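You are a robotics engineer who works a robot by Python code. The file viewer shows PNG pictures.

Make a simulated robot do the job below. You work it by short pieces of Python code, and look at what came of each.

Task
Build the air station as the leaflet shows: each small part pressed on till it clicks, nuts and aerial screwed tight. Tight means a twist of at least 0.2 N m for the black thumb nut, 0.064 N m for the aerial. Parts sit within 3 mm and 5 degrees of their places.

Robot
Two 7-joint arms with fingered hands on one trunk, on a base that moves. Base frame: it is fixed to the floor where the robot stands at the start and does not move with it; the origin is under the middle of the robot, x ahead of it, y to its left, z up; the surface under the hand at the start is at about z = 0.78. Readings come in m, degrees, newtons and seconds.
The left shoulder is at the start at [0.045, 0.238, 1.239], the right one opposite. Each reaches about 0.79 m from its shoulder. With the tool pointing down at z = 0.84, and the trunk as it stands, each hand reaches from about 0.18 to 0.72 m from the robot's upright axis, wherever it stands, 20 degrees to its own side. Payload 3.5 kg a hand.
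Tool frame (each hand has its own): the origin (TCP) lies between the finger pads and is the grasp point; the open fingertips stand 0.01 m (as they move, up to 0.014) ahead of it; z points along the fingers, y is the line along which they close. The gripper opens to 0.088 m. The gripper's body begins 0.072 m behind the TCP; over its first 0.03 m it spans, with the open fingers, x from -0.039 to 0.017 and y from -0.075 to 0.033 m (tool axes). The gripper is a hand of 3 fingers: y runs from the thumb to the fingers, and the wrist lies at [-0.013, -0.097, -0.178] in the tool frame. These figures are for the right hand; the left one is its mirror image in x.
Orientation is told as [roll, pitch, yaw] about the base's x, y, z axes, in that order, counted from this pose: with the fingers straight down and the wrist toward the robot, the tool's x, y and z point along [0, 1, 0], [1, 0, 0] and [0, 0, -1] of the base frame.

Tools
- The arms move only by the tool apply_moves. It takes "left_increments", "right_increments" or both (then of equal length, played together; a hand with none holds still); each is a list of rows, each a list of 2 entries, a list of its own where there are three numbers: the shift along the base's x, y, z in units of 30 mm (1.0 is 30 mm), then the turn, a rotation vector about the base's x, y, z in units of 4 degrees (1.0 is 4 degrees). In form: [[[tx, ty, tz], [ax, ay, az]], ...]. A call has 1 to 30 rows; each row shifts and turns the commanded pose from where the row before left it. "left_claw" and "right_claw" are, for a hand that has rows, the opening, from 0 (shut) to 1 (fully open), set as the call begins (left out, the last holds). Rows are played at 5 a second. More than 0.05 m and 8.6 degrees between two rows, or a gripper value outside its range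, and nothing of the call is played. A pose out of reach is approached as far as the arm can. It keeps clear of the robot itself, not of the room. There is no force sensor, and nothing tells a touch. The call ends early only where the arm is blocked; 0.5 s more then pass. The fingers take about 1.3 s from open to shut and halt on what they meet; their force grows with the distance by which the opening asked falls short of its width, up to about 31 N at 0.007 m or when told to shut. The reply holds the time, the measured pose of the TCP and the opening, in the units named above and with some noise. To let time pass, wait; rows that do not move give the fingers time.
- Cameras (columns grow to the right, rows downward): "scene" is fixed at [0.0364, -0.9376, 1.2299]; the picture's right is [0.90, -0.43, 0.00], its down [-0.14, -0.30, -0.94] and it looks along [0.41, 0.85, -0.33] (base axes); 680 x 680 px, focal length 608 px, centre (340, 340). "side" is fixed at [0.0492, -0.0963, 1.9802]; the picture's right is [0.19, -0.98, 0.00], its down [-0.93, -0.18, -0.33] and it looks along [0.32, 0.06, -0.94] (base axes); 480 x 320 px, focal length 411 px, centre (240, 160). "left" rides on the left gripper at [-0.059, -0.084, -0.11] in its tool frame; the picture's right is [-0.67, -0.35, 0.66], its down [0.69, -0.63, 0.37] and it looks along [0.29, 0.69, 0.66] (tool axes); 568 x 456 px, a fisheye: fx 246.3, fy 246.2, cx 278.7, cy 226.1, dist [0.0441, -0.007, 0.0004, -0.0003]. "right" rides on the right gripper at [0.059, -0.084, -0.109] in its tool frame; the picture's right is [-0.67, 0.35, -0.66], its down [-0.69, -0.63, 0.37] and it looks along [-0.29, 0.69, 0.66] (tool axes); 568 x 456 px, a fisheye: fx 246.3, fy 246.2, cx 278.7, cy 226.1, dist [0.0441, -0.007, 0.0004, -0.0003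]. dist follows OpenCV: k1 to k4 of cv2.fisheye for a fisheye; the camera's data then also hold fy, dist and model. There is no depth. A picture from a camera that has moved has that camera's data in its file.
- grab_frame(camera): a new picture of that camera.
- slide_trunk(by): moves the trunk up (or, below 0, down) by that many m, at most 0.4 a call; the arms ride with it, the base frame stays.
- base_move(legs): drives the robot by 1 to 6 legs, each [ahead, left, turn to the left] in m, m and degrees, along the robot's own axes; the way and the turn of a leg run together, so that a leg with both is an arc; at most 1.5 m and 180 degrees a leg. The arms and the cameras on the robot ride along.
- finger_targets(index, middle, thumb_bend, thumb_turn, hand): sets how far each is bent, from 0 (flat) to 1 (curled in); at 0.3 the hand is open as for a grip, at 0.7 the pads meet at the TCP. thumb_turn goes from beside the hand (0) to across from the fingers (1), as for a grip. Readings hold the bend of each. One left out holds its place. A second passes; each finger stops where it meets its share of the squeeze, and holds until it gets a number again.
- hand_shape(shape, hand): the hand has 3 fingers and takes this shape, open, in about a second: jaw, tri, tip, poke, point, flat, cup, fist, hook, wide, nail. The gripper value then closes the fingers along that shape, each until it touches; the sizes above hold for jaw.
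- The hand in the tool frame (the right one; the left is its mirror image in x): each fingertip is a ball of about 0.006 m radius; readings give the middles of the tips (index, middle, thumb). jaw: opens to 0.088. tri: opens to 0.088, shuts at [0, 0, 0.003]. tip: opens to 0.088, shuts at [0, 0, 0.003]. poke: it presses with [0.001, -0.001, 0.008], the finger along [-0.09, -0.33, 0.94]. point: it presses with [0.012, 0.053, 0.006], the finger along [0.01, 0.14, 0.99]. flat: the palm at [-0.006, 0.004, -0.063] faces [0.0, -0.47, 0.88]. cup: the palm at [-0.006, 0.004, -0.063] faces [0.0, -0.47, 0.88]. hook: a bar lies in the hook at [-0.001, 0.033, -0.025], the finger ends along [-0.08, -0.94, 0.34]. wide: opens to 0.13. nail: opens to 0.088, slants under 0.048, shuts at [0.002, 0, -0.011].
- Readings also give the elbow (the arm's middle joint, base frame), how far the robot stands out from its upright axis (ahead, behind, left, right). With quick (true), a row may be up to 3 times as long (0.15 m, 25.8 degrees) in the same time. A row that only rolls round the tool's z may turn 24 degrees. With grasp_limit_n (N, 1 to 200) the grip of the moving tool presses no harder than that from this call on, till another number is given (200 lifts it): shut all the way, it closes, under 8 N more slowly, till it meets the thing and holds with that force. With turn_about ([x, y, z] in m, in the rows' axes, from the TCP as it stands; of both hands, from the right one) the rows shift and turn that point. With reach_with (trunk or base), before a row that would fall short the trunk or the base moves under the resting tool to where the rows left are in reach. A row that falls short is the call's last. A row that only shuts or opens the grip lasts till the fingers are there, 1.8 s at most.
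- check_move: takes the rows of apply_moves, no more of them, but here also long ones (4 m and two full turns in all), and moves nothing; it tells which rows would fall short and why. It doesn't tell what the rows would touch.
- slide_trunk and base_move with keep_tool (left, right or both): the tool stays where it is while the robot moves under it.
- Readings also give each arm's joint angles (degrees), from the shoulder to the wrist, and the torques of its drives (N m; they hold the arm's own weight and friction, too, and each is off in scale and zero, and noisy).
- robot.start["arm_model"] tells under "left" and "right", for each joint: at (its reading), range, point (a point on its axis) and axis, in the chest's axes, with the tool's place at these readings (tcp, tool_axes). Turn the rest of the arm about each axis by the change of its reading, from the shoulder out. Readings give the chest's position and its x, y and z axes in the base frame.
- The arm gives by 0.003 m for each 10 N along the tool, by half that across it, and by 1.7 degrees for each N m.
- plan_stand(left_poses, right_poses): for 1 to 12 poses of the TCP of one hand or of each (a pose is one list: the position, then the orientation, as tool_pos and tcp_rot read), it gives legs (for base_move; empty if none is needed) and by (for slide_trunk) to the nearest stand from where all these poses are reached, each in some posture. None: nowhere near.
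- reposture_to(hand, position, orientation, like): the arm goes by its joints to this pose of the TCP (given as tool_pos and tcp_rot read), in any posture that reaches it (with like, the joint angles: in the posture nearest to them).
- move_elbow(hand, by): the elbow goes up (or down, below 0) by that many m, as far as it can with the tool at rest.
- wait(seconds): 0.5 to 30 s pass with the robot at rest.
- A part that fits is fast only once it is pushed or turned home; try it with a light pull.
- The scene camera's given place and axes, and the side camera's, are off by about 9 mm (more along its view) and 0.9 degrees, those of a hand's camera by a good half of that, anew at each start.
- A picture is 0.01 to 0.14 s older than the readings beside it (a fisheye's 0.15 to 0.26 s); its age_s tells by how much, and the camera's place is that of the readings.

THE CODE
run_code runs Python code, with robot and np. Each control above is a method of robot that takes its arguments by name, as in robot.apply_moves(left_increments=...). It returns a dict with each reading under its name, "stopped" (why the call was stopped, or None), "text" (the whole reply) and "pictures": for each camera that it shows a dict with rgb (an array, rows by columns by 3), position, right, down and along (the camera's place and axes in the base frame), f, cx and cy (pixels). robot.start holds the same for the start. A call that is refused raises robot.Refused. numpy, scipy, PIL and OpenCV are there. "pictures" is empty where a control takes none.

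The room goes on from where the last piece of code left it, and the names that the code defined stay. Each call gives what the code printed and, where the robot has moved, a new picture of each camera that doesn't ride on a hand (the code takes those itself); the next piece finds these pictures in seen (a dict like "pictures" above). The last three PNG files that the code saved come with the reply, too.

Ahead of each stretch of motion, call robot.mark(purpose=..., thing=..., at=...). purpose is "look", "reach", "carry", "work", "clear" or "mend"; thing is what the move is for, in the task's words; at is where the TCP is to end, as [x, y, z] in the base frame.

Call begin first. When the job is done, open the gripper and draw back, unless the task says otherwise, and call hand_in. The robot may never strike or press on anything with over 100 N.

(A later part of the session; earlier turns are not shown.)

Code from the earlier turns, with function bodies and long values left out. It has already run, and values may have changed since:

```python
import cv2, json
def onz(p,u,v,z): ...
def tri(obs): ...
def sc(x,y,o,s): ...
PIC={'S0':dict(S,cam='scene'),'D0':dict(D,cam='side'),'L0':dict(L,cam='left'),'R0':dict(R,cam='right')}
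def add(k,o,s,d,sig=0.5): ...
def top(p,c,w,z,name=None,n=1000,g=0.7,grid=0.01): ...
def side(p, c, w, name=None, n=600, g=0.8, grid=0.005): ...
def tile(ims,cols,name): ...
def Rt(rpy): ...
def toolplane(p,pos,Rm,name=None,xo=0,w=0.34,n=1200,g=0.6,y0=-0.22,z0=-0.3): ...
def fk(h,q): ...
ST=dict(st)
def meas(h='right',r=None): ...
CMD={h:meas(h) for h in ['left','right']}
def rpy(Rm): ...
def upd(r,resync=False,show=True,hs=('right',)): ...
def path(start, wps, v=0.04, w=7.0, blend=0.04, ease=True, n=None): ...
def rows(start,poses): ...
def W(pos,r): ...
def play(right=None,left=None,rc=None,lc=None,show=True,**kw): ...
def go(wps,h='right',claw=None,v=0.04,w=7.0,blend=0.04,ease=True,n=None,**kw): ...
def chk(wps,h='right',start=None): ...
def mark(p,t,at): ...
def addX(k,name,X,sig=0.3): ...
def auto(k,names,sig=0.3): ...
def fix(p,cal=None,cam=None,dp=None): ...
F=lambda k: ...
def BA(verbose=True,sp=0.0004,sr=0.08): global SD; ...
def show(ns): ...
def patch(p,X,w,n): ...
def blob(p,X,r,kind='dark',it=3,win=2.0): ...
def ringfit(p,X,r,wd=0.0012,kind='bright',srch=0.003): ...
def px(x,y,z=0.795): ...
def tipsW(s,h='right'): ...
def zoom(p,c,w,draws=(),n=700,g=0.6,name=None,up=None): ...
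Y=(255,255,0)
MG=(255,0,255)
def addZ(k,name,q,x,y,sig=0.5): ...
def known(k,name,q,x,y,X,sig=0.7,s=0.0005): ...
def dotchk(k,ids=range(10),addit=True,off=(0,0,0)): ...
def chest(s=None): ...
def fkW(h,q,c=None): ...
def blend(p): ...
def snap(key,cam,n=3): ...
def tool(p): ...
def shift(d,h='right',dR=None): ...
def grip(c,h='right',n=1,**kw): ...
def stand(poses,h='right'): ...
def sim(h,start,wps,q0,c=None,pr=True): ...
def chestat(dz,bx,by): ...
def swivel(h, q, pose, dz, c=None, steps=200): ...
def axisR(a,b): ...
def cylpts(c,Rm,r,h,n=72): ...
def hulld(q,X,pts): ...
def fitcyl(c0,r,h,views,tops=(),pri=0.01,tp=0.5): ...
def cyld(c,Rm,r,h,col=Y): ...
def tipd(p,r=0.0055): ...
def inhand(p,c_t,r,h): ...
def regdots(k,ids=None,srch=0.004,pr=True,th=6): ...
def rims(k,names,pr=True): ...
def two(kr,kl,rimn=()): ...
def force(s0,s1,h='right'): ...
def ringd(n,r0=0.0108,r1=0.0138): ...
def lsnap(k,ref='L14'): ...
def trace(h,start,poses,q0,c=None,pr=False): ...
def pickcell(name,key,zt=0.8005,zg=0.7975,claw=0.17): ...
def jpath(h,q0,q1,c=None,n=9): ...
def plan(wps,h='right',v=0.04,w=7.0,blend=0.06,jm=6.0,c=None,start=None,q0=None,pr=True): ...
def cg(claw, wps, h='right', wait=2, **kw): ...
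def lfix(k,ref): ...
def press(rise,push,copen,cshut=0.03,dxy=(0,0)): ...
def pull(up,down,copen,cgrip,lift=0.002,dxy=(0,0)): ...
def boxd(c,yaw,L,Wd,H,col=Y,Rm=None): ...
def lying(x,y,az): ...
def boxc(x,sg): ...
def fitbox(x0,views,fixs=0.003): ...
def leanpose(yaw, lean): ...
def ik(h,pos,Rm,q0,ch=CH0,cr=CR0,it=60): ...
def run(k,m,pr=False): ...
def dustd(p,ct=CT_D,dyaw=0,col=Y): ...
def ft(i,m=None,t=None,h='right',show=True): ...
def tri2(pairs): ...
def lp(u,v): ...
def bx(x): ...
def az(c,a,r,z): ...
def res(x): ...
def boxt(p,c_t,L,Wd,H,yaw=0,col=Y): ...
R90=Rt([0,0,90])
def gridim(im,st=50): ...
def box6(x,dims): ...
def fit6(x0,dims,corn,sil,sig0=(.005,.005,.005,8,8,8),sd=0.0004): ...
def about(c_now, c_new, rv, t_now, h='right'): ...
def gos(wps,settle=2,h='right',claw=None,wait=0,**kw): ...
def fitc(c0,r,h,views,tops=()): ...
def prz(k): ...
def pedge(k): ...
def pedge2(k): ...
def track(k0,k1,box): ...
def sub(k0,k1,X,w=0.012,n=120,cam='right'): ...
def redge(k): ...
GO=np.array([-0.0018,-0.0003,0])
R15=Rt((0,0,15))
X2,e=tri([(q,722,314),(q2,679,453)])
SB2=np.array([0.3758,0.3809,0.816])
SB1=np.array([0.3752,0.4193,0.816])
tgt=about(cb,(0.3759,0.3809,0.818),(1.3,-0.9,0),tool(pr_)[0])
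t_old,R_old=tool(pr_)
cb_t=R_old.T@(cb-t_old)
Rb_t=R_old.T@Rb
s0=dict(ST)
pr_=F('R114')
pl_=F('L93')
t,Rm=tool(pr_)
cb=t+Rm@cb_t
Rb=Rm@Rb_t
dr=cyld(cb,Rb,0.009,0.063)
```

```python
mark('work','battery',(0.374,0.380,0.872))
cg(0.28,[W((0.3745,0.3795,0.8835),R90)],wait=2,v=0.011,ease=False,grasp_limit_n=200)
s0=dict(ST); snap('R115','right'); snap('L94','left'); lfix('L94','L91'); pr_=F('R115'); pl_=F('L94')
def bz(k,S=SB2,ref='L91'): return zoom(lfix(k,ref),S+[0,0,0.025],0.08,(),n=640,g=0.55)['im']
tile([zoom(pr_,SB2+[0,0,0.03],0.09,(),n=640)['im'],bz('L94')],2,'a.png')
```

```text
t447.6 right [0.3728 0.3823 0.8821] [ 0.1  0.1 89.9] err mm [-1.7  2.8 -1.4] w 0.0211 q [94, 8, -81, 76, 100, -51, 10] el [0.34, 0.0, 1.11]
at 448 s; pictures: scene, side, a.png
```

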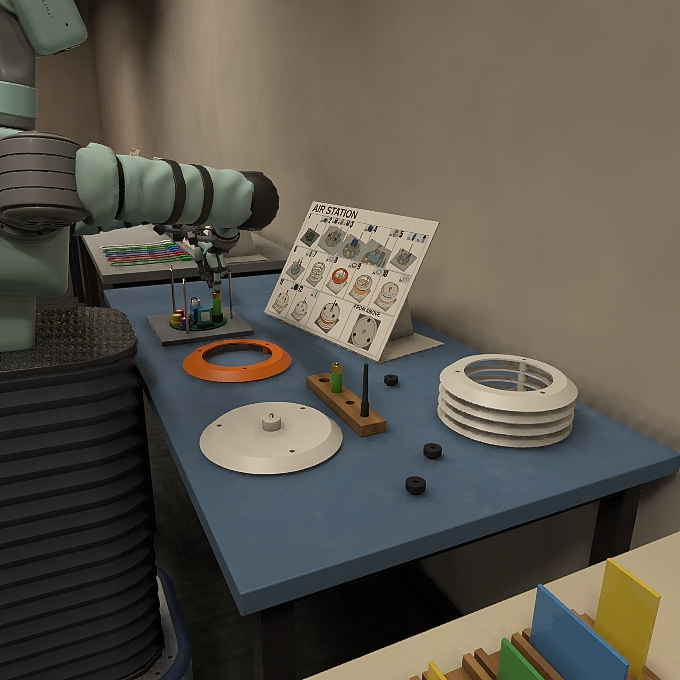

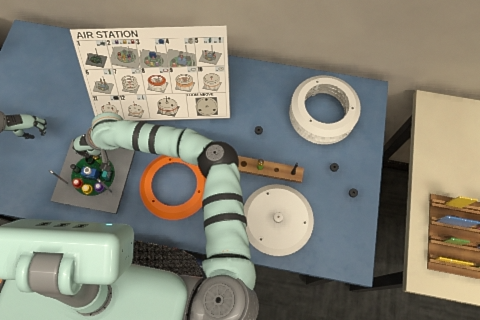

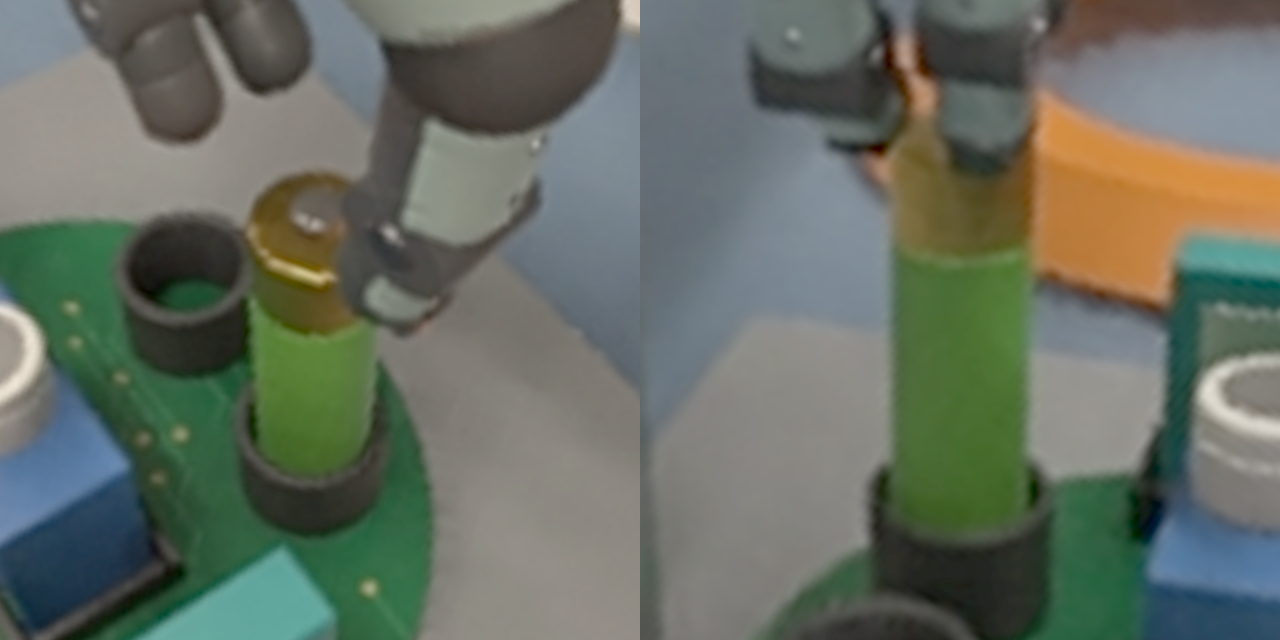

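```python
def bedge(k,S=SB2,ref='L91'):
    a=bz(k,S,ref).astype(float); col=a[:,295:345].mean(1)
    gr=col[:,1]-col[:,0]; 
    def cen(g,lo,hi):
        j=lo+g[lo:hi].argmax(); w=g[j-10:j+11].clip(0); return j-10+(w*np.arange(21)).sum()/w.sum()
    e1=cen(np.diff(gr),150,400); e2=cen(-np.diff(gr),450,620)
    return 'band %.1f rim %.1f len %.1f'%(e1,e2,e2-e1)
print(bedge('L94'))
cg(0.02,[W((0.3748,0.3790,0.8665),R90)],wait=3,v=0.005,ease=False)
print(force(s0,ST).round(1)); snap('R116','right'); snap('L95','left'); print(bedge('L95'))
tile([zoom(F('R116'),SB2+[0,0,0.03],0.09,(),n=640)['im'],bz('L95')],2,'a.png')
```

```text
band 253.4 rim 528.3 len 274.8
t450.1 right [0.3747 0.382  0.8697] [ 0.  -0.1 90. ] err mm [-0.1  3.   3.2] w 0.003 q [92, 7, -82, 75, 99, -50, 8] el [0.34, 0.0, 1.1]
[0.8 3.6 6.9]
band 295.8 rim 536.4 len 240.6
at 450 s; pictures: scene, side, a.png
```

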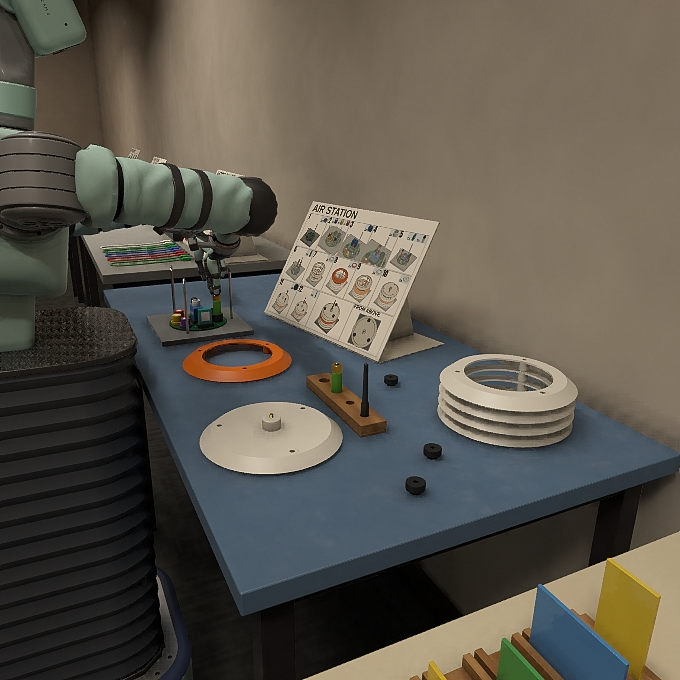

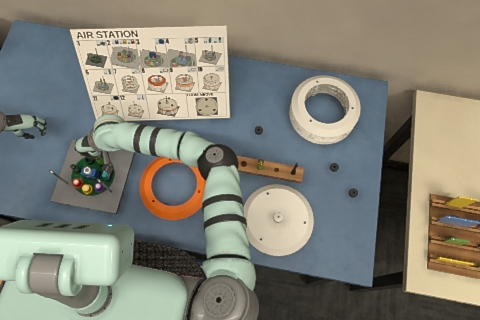

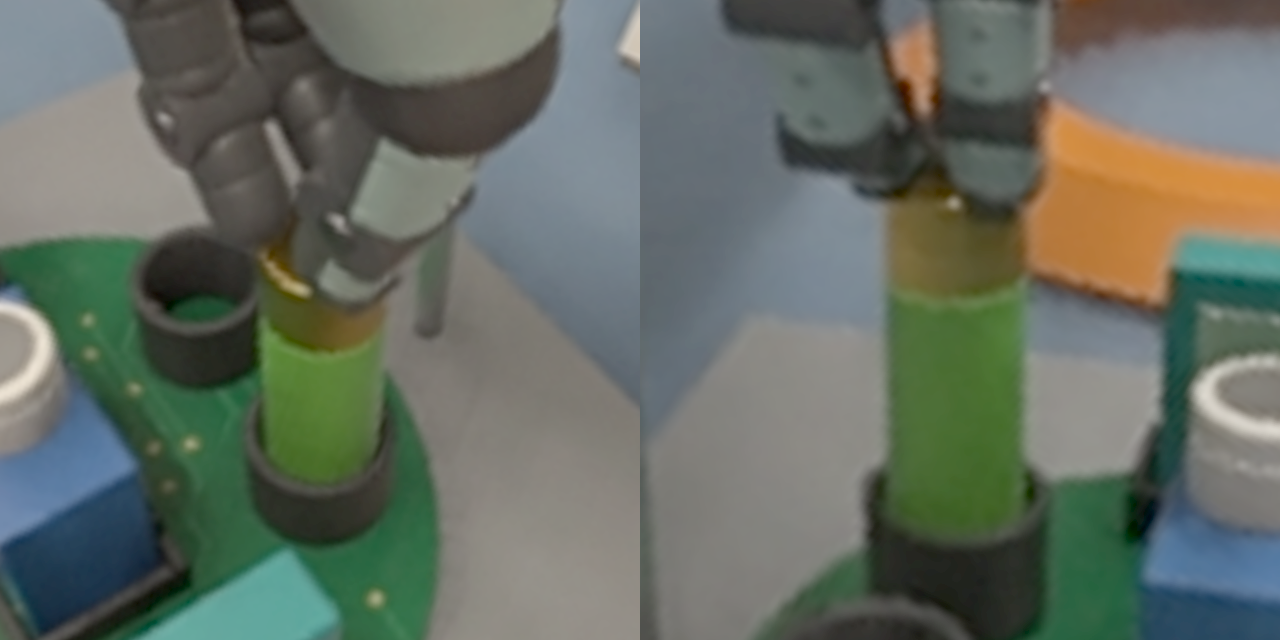

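```python
gos([shift([0,-0.0008,-0.006])],settle=1,v=0.003,ease=False)
print(force(s0,ST).round(1)); snap('R117','right'); snap('L96','left'); print(bedge('L96'))
tile([zoom(F('R117'),SB2+[0,0,0.03],0.09,(),n=640)['im'],bz('L96')],2,'a.png')
```

```text
t451.8 right [0.3734 0.3802 0.8688] [-0.3 -0.3 89.9] err mm [-1.4  2.   8.3] w 0.0013 q [92, 7, -82, 75, 99, -50, 8] el [0.34, 0.0, 1.1]
[ 2.   4.3 17.4]
band 302.2 rim 532.8 len 230.6
at 452 s; pictures: scene, side, a.png
```

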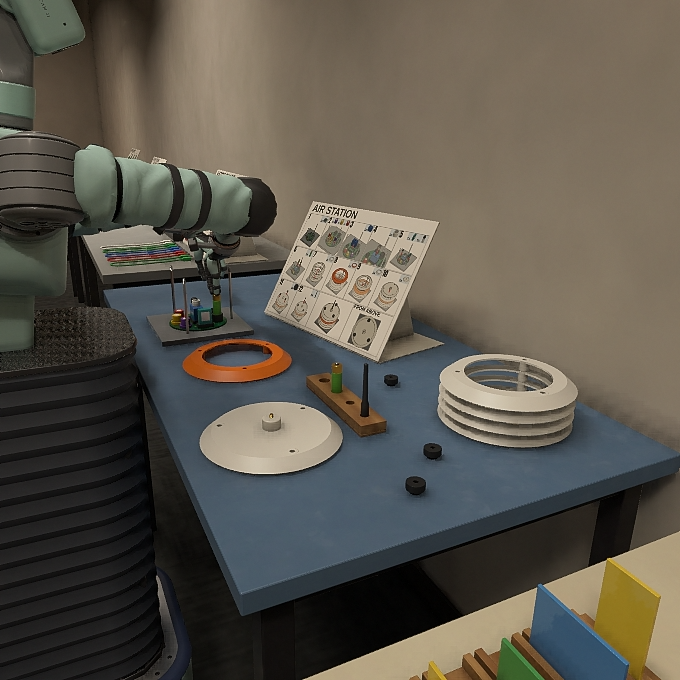

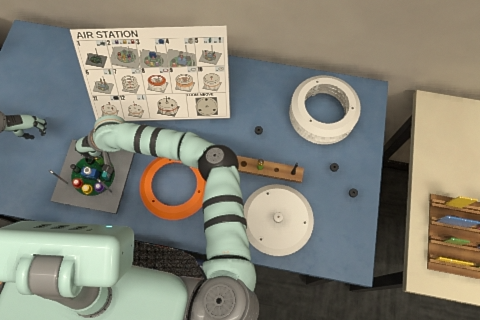

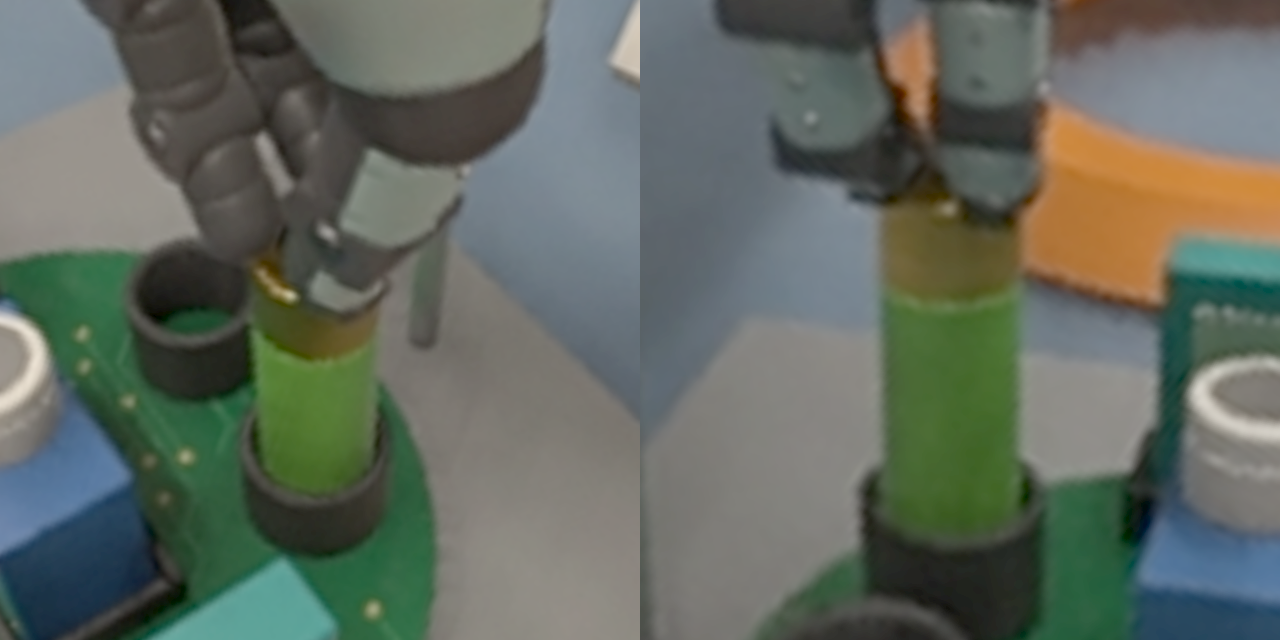

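```python
gos([W((0.3745,0.3790,0.8775),R90)],settle=0,v=0.006,ease=False)
snap('R118','right'); snap('L97','left'); print(bedge('L97'))
tile([zoom(F('R118'),SB2+[0,0,0.03],0.09,(),n=640)['im'],bz('L97')],2,'a.png')
```

```text
t452.8 right [0.3753 0.3809 0.8752] [ 0.   0.1 89.9] err mm [ 0.8  1.9 -2.3] w 0.0012 q [93, 8, -81, 76, 100, -51, 9] el [0.34, 0.0, 1.11]
band 296.4 rim 531.3 len 234.9
at 453 s; pictures: scene, side, a.png
```

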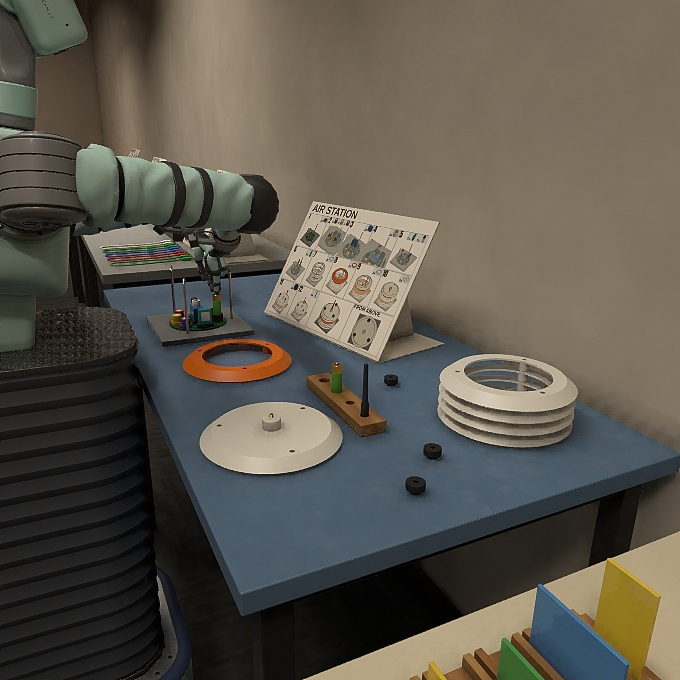

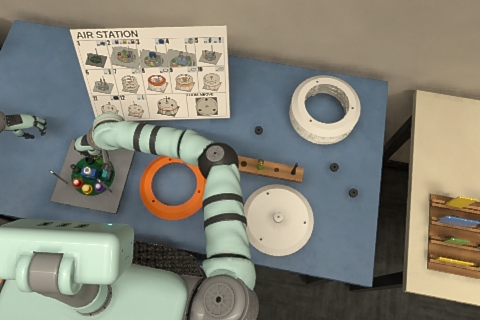

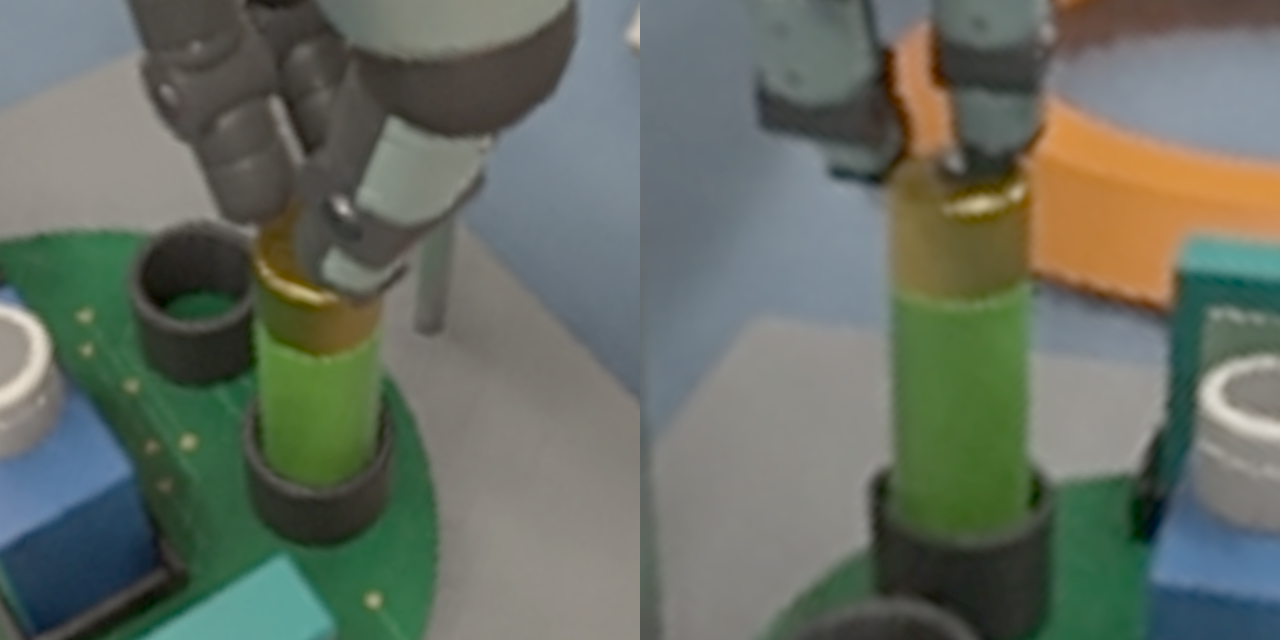

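```python
ims=[]
c0=np.array([X2[0],X2[1],0])
ims.append(zoom(F('R82'),c0+[0,0,0.842],0.04,[('circ',c0+[0,0,z],0.009,Y) for z in (0.8495,0.8375)],n=520)['im'])
c1=np.array([0.3759,0.3809,0])
for k in ('R118','L97'):
    pp=F(k) if k[0]=='R' else lfix(k,'L91')
    ims.append(zoom(pp,c1+[0,0,0.854],0.04,[('circ',c1+[0,0,z],0.009,Y) for z in (0.8495+0.013,0.8375+0.013)],n=520)['im'])
tile(ims,3,'a.png')
```

```text
at 453 s; pictures: a.png
```

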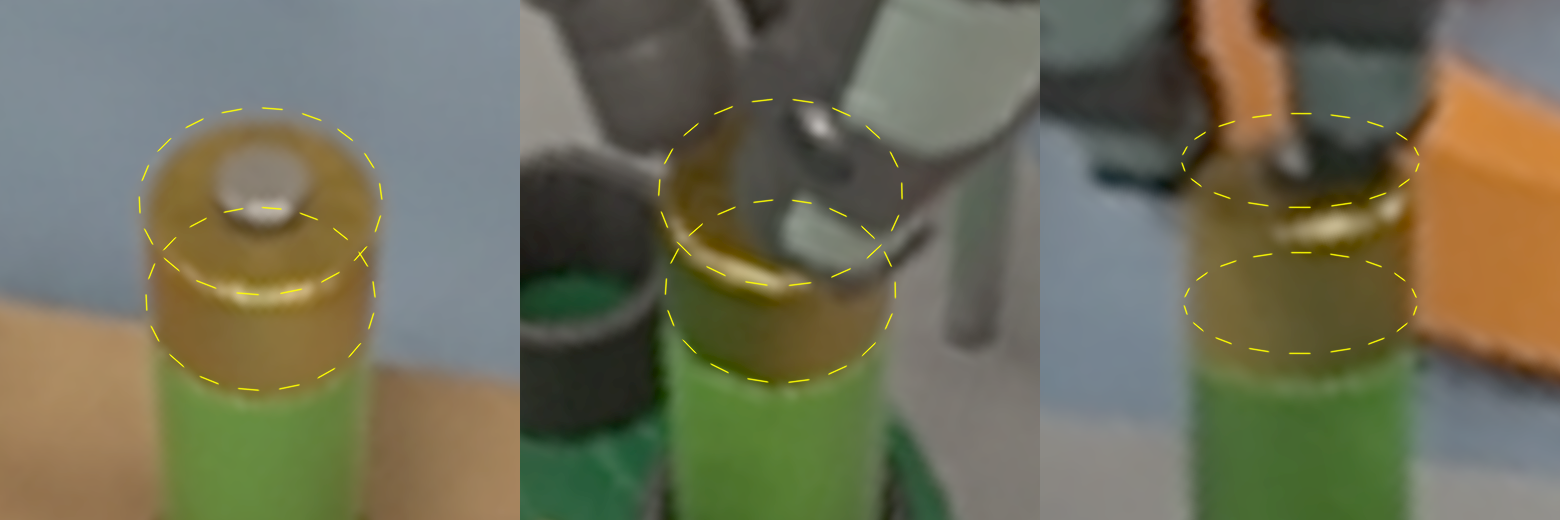

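```python
cg(0.28,[W((0.3745,0.3795,0.8575),R90)],wait=2,v=0.009,ease=False,grasp_limit_n=200)
grip(0.0,grasp_limit_n=1); s0=dict(ST); snap('L98','left'); snap('R119','right'); print(bedge('L98'))
tile([zoom(F('R119'),SB2+[0,0,0.03],0.09,(),n=640)['im'],bz('L98')],2,'a.png')
```

```text
t454.9 right [0.3752 0.3808 0.8549] [ 0.   0.1 89.9] err mm [ 0.7  1.3 -2.6] w 0.0229 q [91, 6, -82, 74, 98, -50, 7] el [0.34, 0.0, 1.09]
t456.6 right [0.3752 0.3816 0.8547] [ 0.   0.1 89.9] err mm [ 0.7  2.1 -2.8] w 0.0135 q [91, 6, -82, 74, 98, -50, 7] el [0.33, 0.0, 1.09]
band 338.5 rim 532.0 len 193.5
at 457 s; pictures: scene, side, a.png
```

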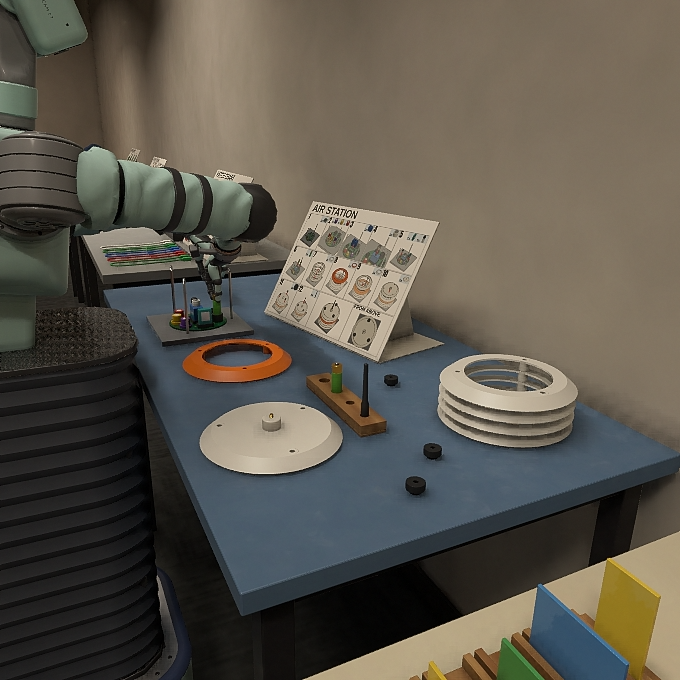

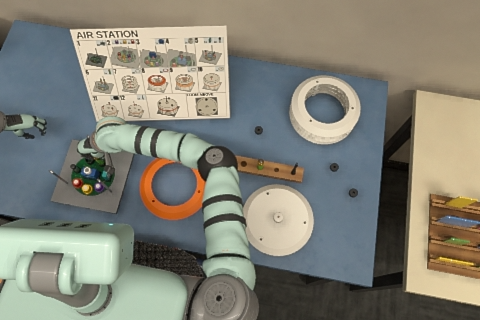

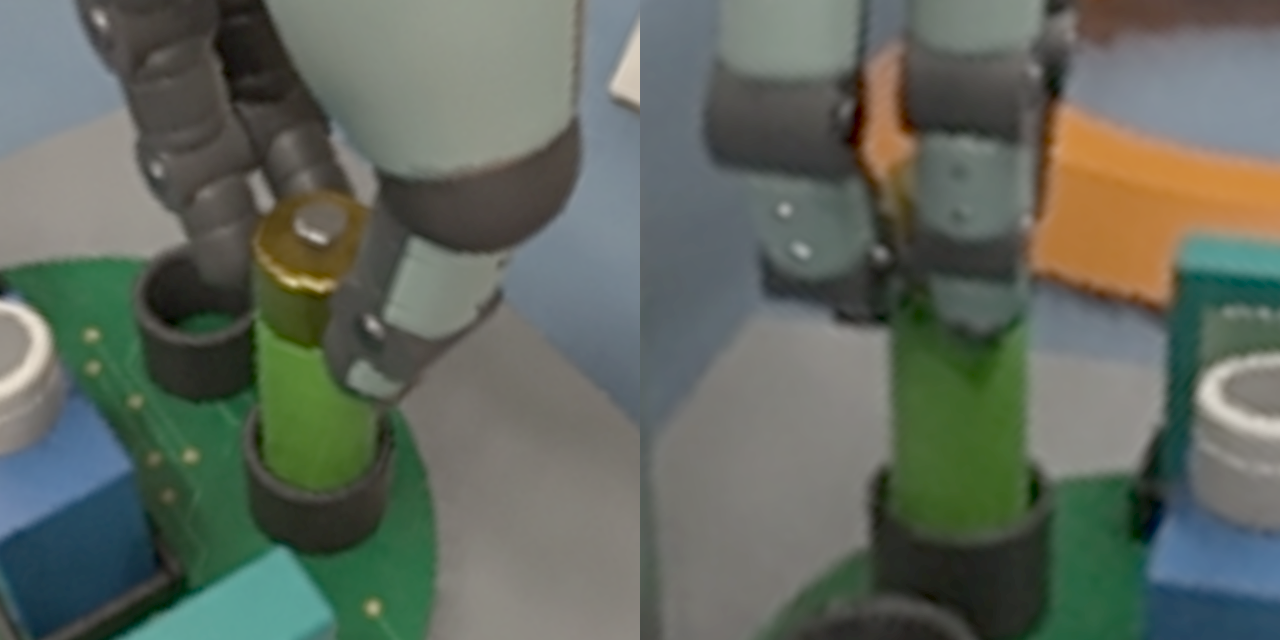

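```python
gos([shift([0,0.0003,0.0025])],settle=1,v=0.0015,ease=False); print(force(s0,ST).round(1),ST['right_fingertips'],s0['right_fingertips'])
snap('L99','left'); snap('R120','right')
def rawz(k0,k1,X,w,n=640):
    p1=dict(F(k0)); p1['rgb']=PIC[k1]['rgb']; return zoom(p1,X,w,(),n=n)['im']
a=rawz('R119','R119',SB2+[0,0,0.03],0.09); b=rawz('R119','R120',SB2+[0,0,0.03],0.09)
def trk(a,b,box,m=30):
    a=a.astype(np.float32); b=b.astype(np.float32); x0,y0,x1,y1=box
    c=cv2.matchTemplate(b[max(y0-m,0):y1+m,max(x0-m,0):x1+m],a[y0:y1,x0:x1],cv2.TM_CCOEFF_NORMED); i,j=np.unravel_index(c.argmax(),c.shape)
    return int(j-(x0-max(x0-m,0))),int(i-(y0-max(y0-m,0))),round(float(c.max()),2)
print('nub',trk(a,b,(270,195,345,300)),'socket',trk(a,b,(235,450,400,560)),'cap',trk(a,b,(0,300,80,450)))
tile([a,b,bz('L98'),bz('L99')],2,'a.png')
```

```text
t457.3 right [0.3738 0.3819 0.8572] [ 0.   0.1 89.9] err mm [-0.7  2.1 -2.8] w 0.0131 q [91, 6, -82, 74, 98, -50, 8] el [0.34, 0.0, 1.09]
[ 0.2  0.6 -1.1] [[0.0048, 0.0135, 0.0031], [-0.0082, 0.0129, 0.0022], [0.0005, -0.0137, 0.0026]] [[0.0048, 0.0135, 0.0031], [-0.0082, 0.0129, 0.0022], [0.0005, -0.0137, 0.0026]]
nub (2, 5, 0.89) socket (3, 2, 0.99) cap (5, 4, 0.99)
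at 457 s; pictures: scene, side, a.png
```

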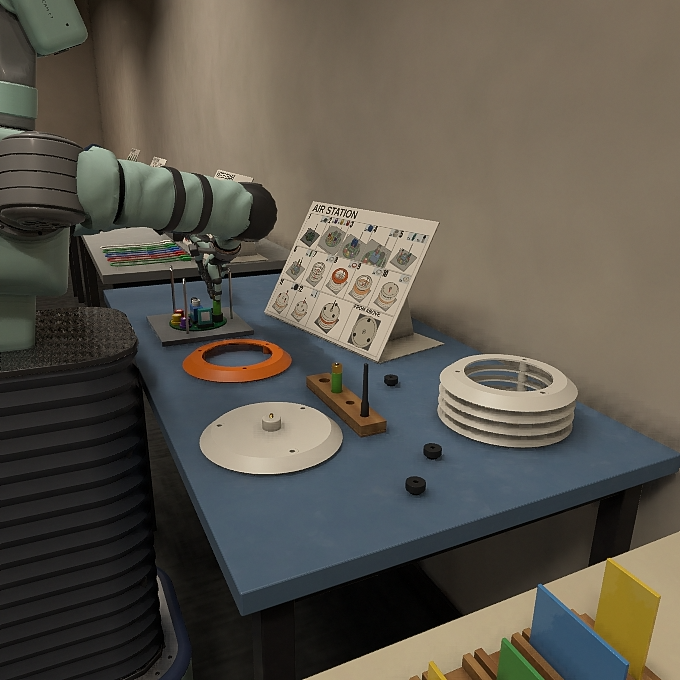

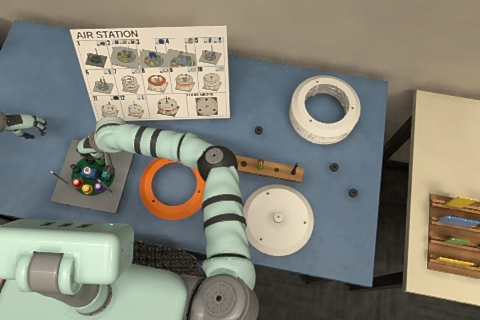

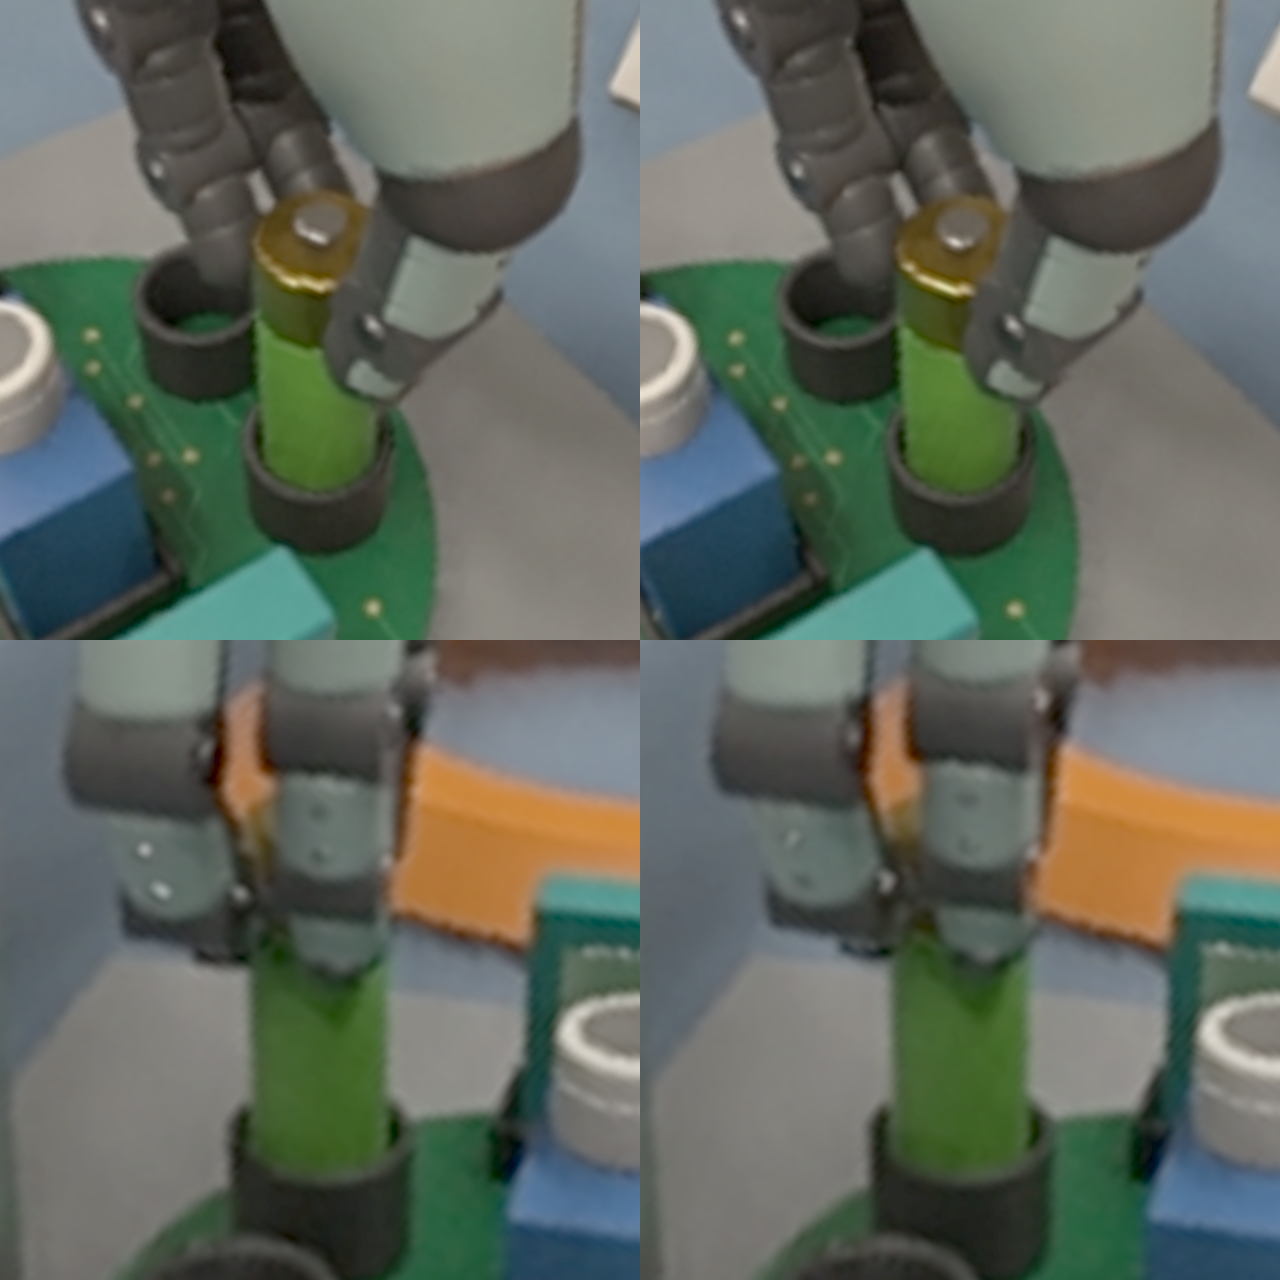

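```python
tb=X2-R15@GO
mark('reach','battery',(tb[0],tb[1],0.84))
wps=[W((0.3745,0.380,0.945),R90),W((0.42,0.22,0.955),(0,0,62)),W((tb[0],tb[1]+0.025,0.935),(0,0,18)),W((tb[0],tb[1]-0.0005,0.878),R15)]
s=plan(wps,v=0.04,blend=0.04)
play(right=[CMD['right']]*2+s,rc=0.34,grasp_limit_n=200)
gos([W((tb[0],tb[1]-0.0005,0.840),R15)],settle=2,v=0.012)
snap('R121','right'); snap('L100','left'); print(bedge('L100')); p=F('R121'); t,Rm=tool(p); print('bat in tool',(Rm.T@(np.array([X2[0],X2[1],t[2]])-t)).round(4))
tile([zoom(p,X2+[0,0,-0.015],0.08,cyld(np.array([X2[0],X2[1],0.7995]),np.eye(3),0.009,0.0497)+tipd(p),n=640)['im'],bz('L100')],2,'a.png')
```

```text
rows 21 q2 max 82 q range [79, 6, -88, 74, 59, -58, 8] [100, 82, -78, 127, 105, -50, 81] end [79, 82, -88, 124, 59, -52, 81] ikerr 0.0001 elbow z min 1.10 end el [ 0.21 -0.33  1.17]
t463.6 right [ 0.4514 -0.0825  0.8777] [ 0.4  0.2 14.9] err mm [-1.9  1.  -0.3] w 0.0274 q [81, 82, -91, 124, 59, -52, 82] el [0.21, -0.33, 1.18]
t465.0 right [ 0.4519 -0.0818  0.8398] [ 0.4  0.2 14.9] err mm [-1.4  1.7 -0.2] w 0.0274 q [76, 78, -90, 122, 51, -50, 85] el [0.22, -0.33, 1.15]
band 150.7 rim 531.8 len 381.2
bat in tool [-0.0028 -0.     -0.    ]
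at 465 s; pictures: scene, side, a.png
```

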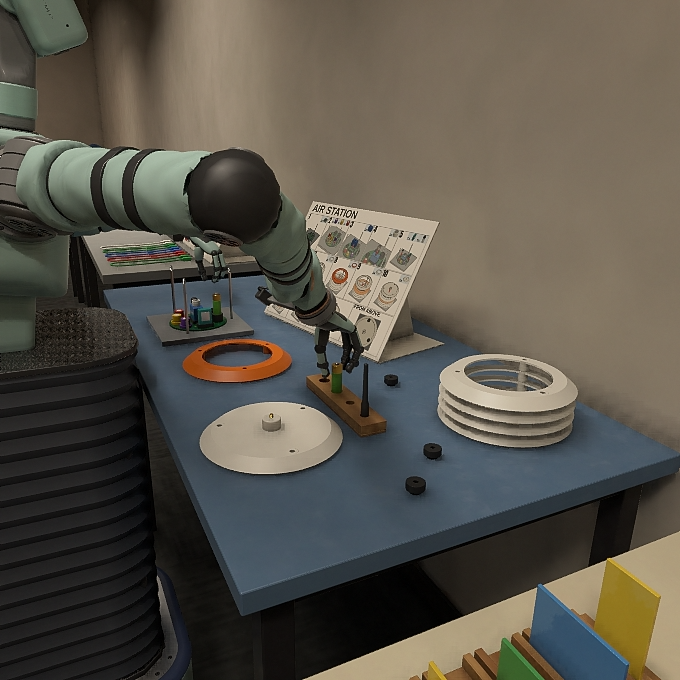

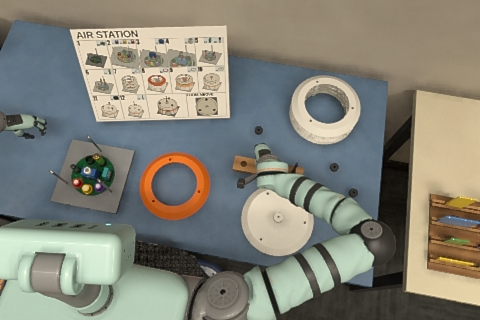

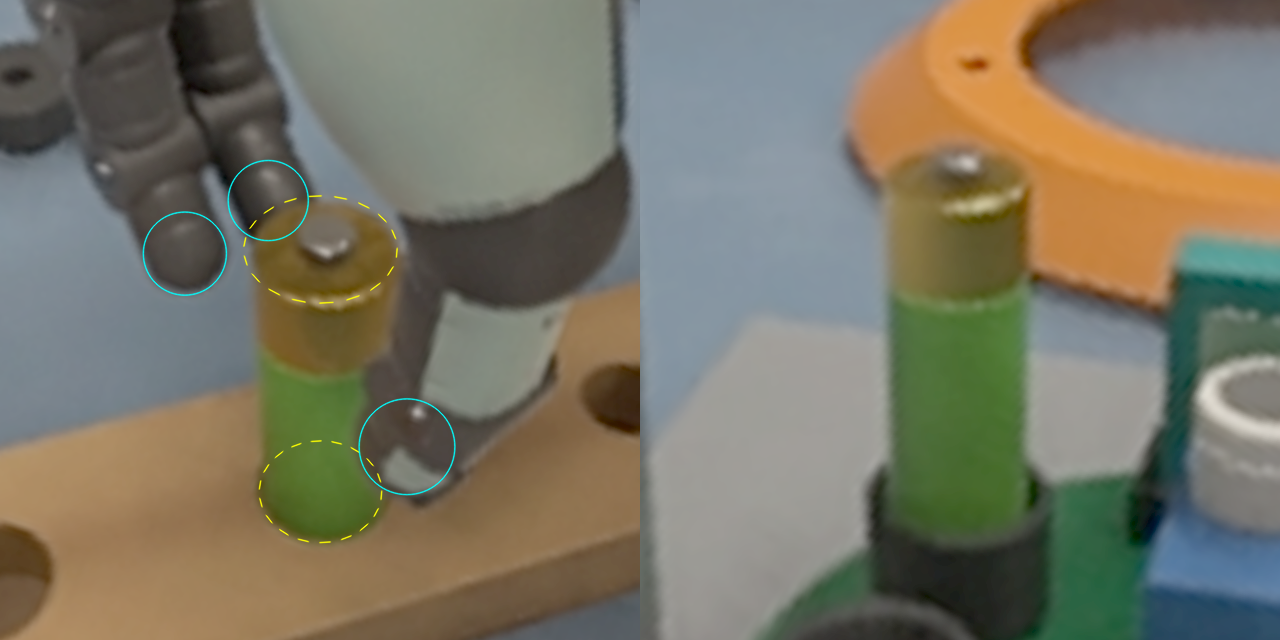

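```python
tg=shift([0.0006,-0.0014,-0.0005])
play(right=[tg,tg],rc=0.0,grasp_limit_n=4)
print(ST['right_fingertips'],ST['right_gripper_width'])
snap('R122','right'); p=F('R122')
zoom(p,X2+[0,0,-0.015],0.08,cyld(np.array([X2[0],X2[1],0.7995]),np.eye(3),0.009,0.0497)+tipd(p),n=640,name='a.png');
```

```text
t466.0 right [ 0.4528 -0.0838  0.8395] [ 0.4  0.2 14.9] err mm [-1.1  1.1  0. ] w 0.011 q [76, 79, -90, 121, 51, -50, 85] el [0.22, -0.33, 1.15]
[[0.0054, 0.0129, 0.0044], [-0.0094, 0.011, 0.0043], [0.0001, -0.0137, 0.0026]] 0.011
at 466 s; pictures: scene, side, a.png
```

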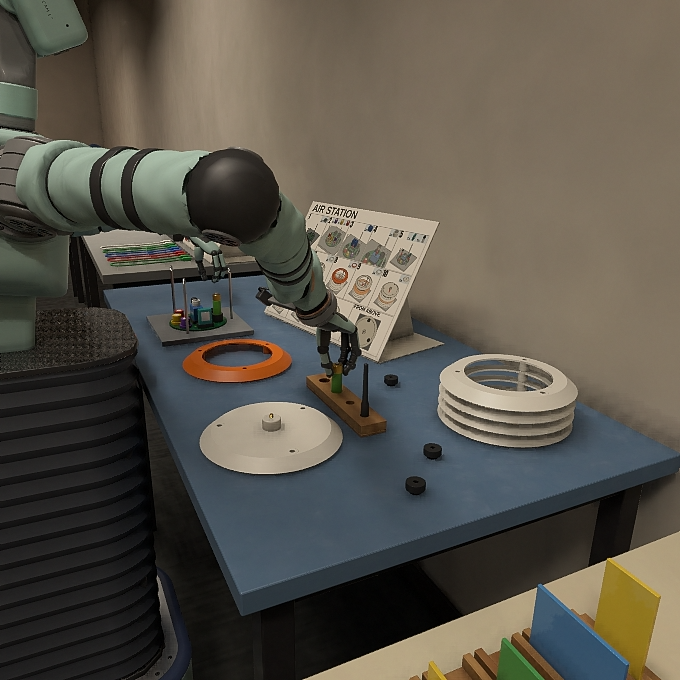

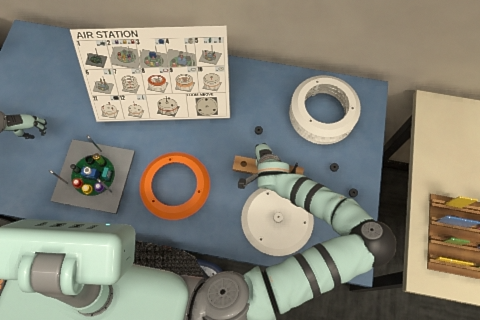

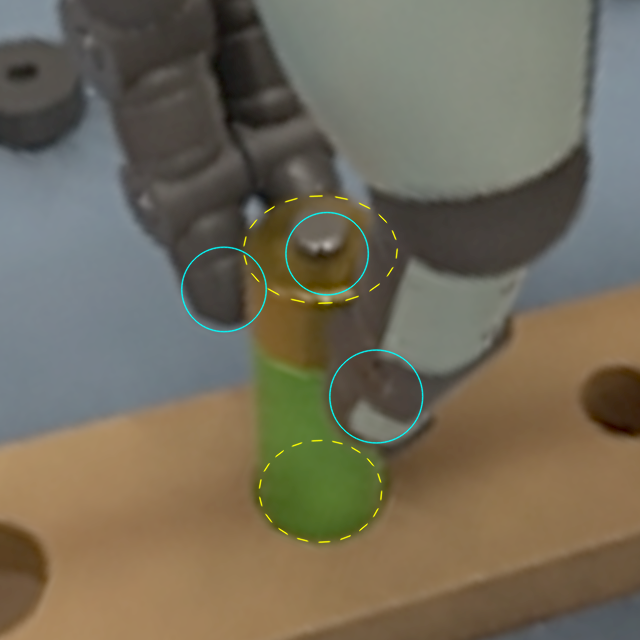

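```python
R50=Rt((0,0,50)); tp=SB1-R50@GO
mark('carry','battery',(tp[0],tp[1],0.853))
c0_=CMD['right'][0]
s1=path(CMD['right'],[shift([0.0003,0.0003,0.024])],v=0.008,ease=False,n=4)
wps=[W((c0_[0],c0_[1]+0.004,0.925),(0,0,17)),W((0.405,0.22,0.95),(0,0,45)),W((0.376,0.35,0.95),R50),W((tp[0],tp[1],0.948),R50),W((tp[0],tp[1]-0.0008,0.880),R50)]
s=plan(wps,v=0.035,blend=0.025,start=s1[-1])
P=np.array([x[0] for x in s]); print(P.round(3)[-10:])
```

```text
rows 25 q2 max 84 q range [76, -2, -90, 75, 51, -68, 76] [108, 84, -83, 128, 83, -50, 86] end [102, -2, -88, 75, 74, -61, 78] ikerr 0.0001 elbow z min 1.13 end el [0.32 0.06 1.13]
[[0.395 0.264 0.95 ]
 [0.388 0.297 0.95 ]
 [0.381 0.328 0.95 ]
 [0.377 0.355 0.95 ]
 [0.375 0.378 0.949]
 [0.375 0.401 0.948]
 [0.374 0.417 0.939]
 [0.374 0.42  0.912]
 [0.374 0.42  0.89 ]
 [0.374 0.42  0.88 ]]
at 466 s; pictures: none, as the robot has not moved
```

```python
play(right=s1+s+[s[-1]]*2)
pr_,pl_=two('R123','L101')
t,Rm=tool(pr_); c=t+Rm@np.array([-0.0018,-0.0003,0.0535]); print(c)
dr=cyld(c,np.eye(3),0.009,0.063)+[('circ',SB1,0.0118,MG)]
tile([zoom(pr_,SB1+[0,0,0.03],0.10,dr,n=780)['im'],zoom(pl_,SB1+[0,0,0.03],0.10,dr,n=780)['im']],2,'a.png')
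```

```text
t472.6 right [0.3733 0.4221 0.8792] [ 0.4  0.  49.9] err mm [-0.7  2.2 -0.8] w 0.0098 q [102, -2, -88, 75, 74, -61, 78] el [0.32, 0.06, 1.13]
R123 0 dots 
L101 3 dots [-0.4333 -0.0667]
[0.3739 0.4209 0.8258]
at 473 s; pictures: scene, side, a.png
```

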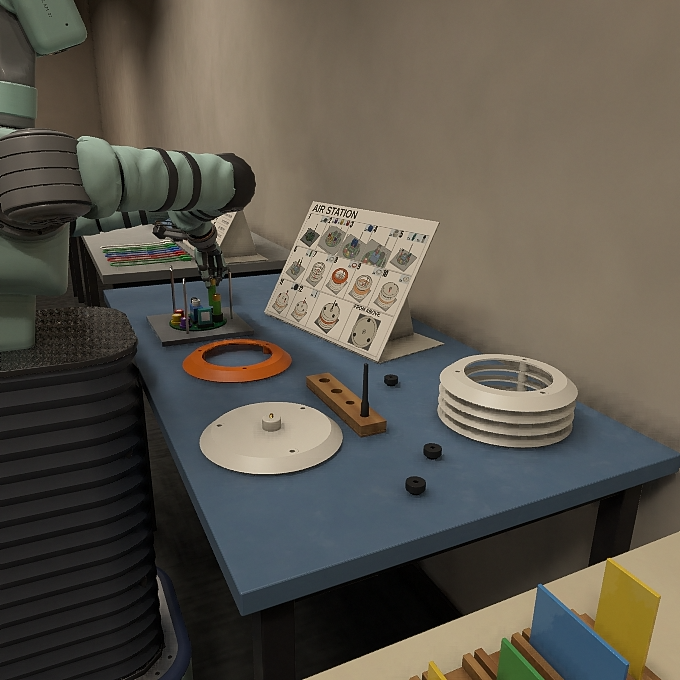

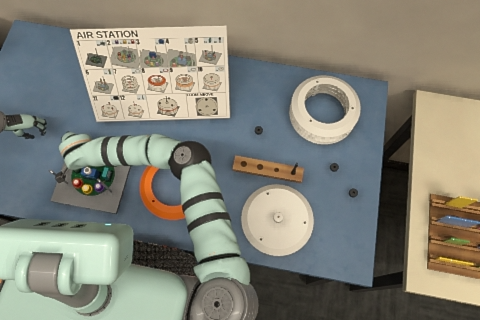

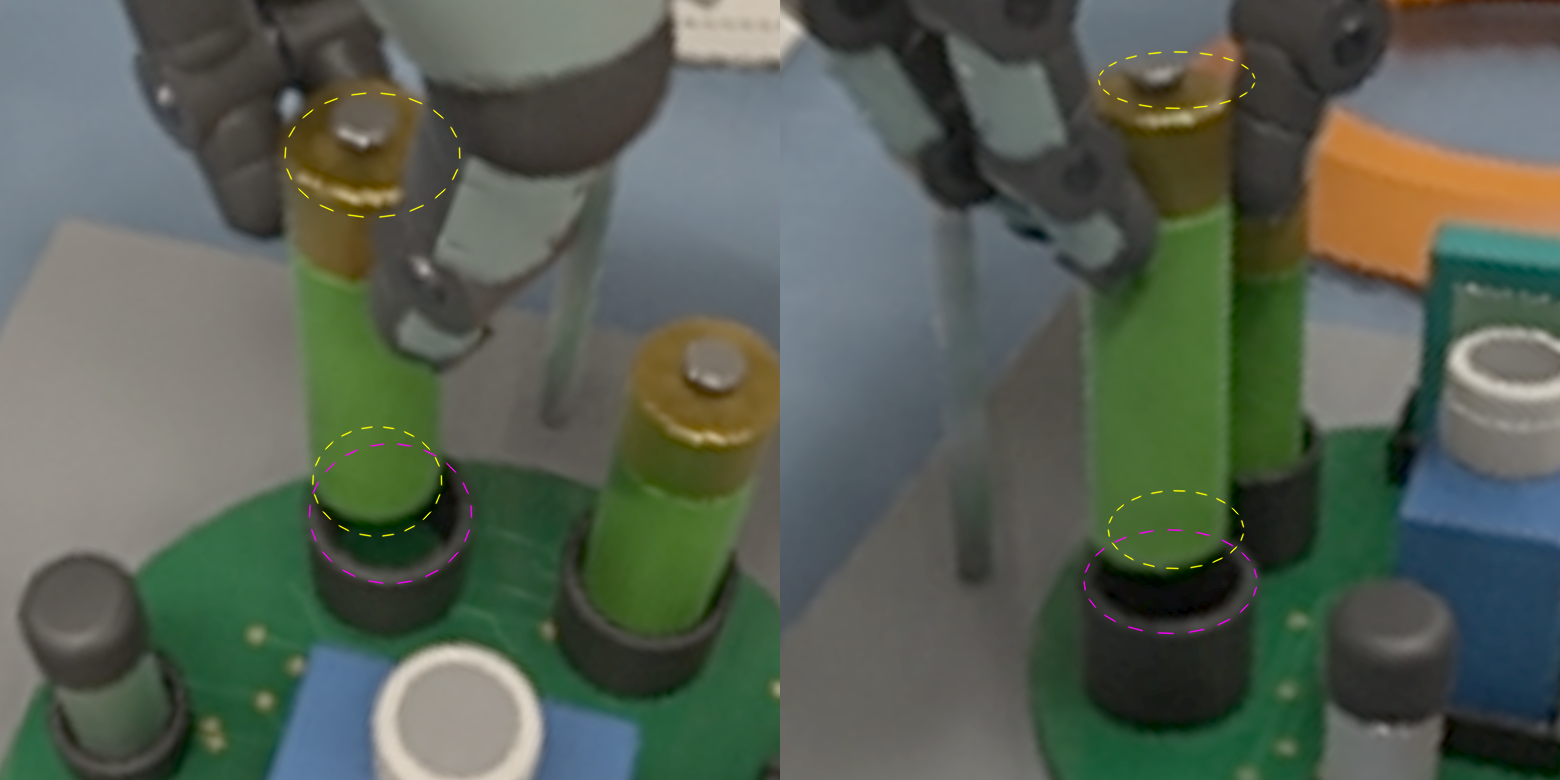

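```python
qr=zoom(pr_,SB1+[0,0,0.03],0.10,(),n=780); ql=zoom(pl_,SB1+[0,0,0.03],0.10,(),n=780)
cb,Rb=fitc(c,0.009,0.063,[(qr,np.array([(283,170),(292,260),(303,390),(309,470),(441,400),(441,460),(375,525),(335,511),(420,505)],float),1.0),(ql,np.array([(303,320),(309,440),(313,525),(453,150),(451,350),(449,520),(382,575),(335,564),(430,560)],float),1.5)])
print('nub',tri([(qr,362,120),(ql,376,72)]),cb+Rb[:,2]*0.0655)
dr=cyld(cb,Rb,0.009,0.063)+[('circ',SB1,0.0118,MG),('circ',SB1,0.0097,MG)]
tile([zoom(pr_,SB1+[0,0,0.005],0.05,dr,n=780)['im'],zoom(pl_,SB1+[0,0,0.005],0.05,dr,n=780)['im']],2,'a.png')
```

```text
bottom [0.3759 0.4218 0.8252] axis [0.004 0.003 1.   ] [ 0.3 -0.7 -0.   1.1 -0.5  2.3  0.8 -1.8 -2.   1.2 -0.2 -1.   0.3  0.8  1.1  1.4  0.3  0.3  0.2  0.1 -0.1 -0.   0. ]
nub (array([0.3761, 0.4226, 0.8903]), [array([-0.9244,  4.0936]), array([-2.444, -2.85 ])]) [0.3761 0.422  0.8907]
at 473 s; pictures: a.png
```

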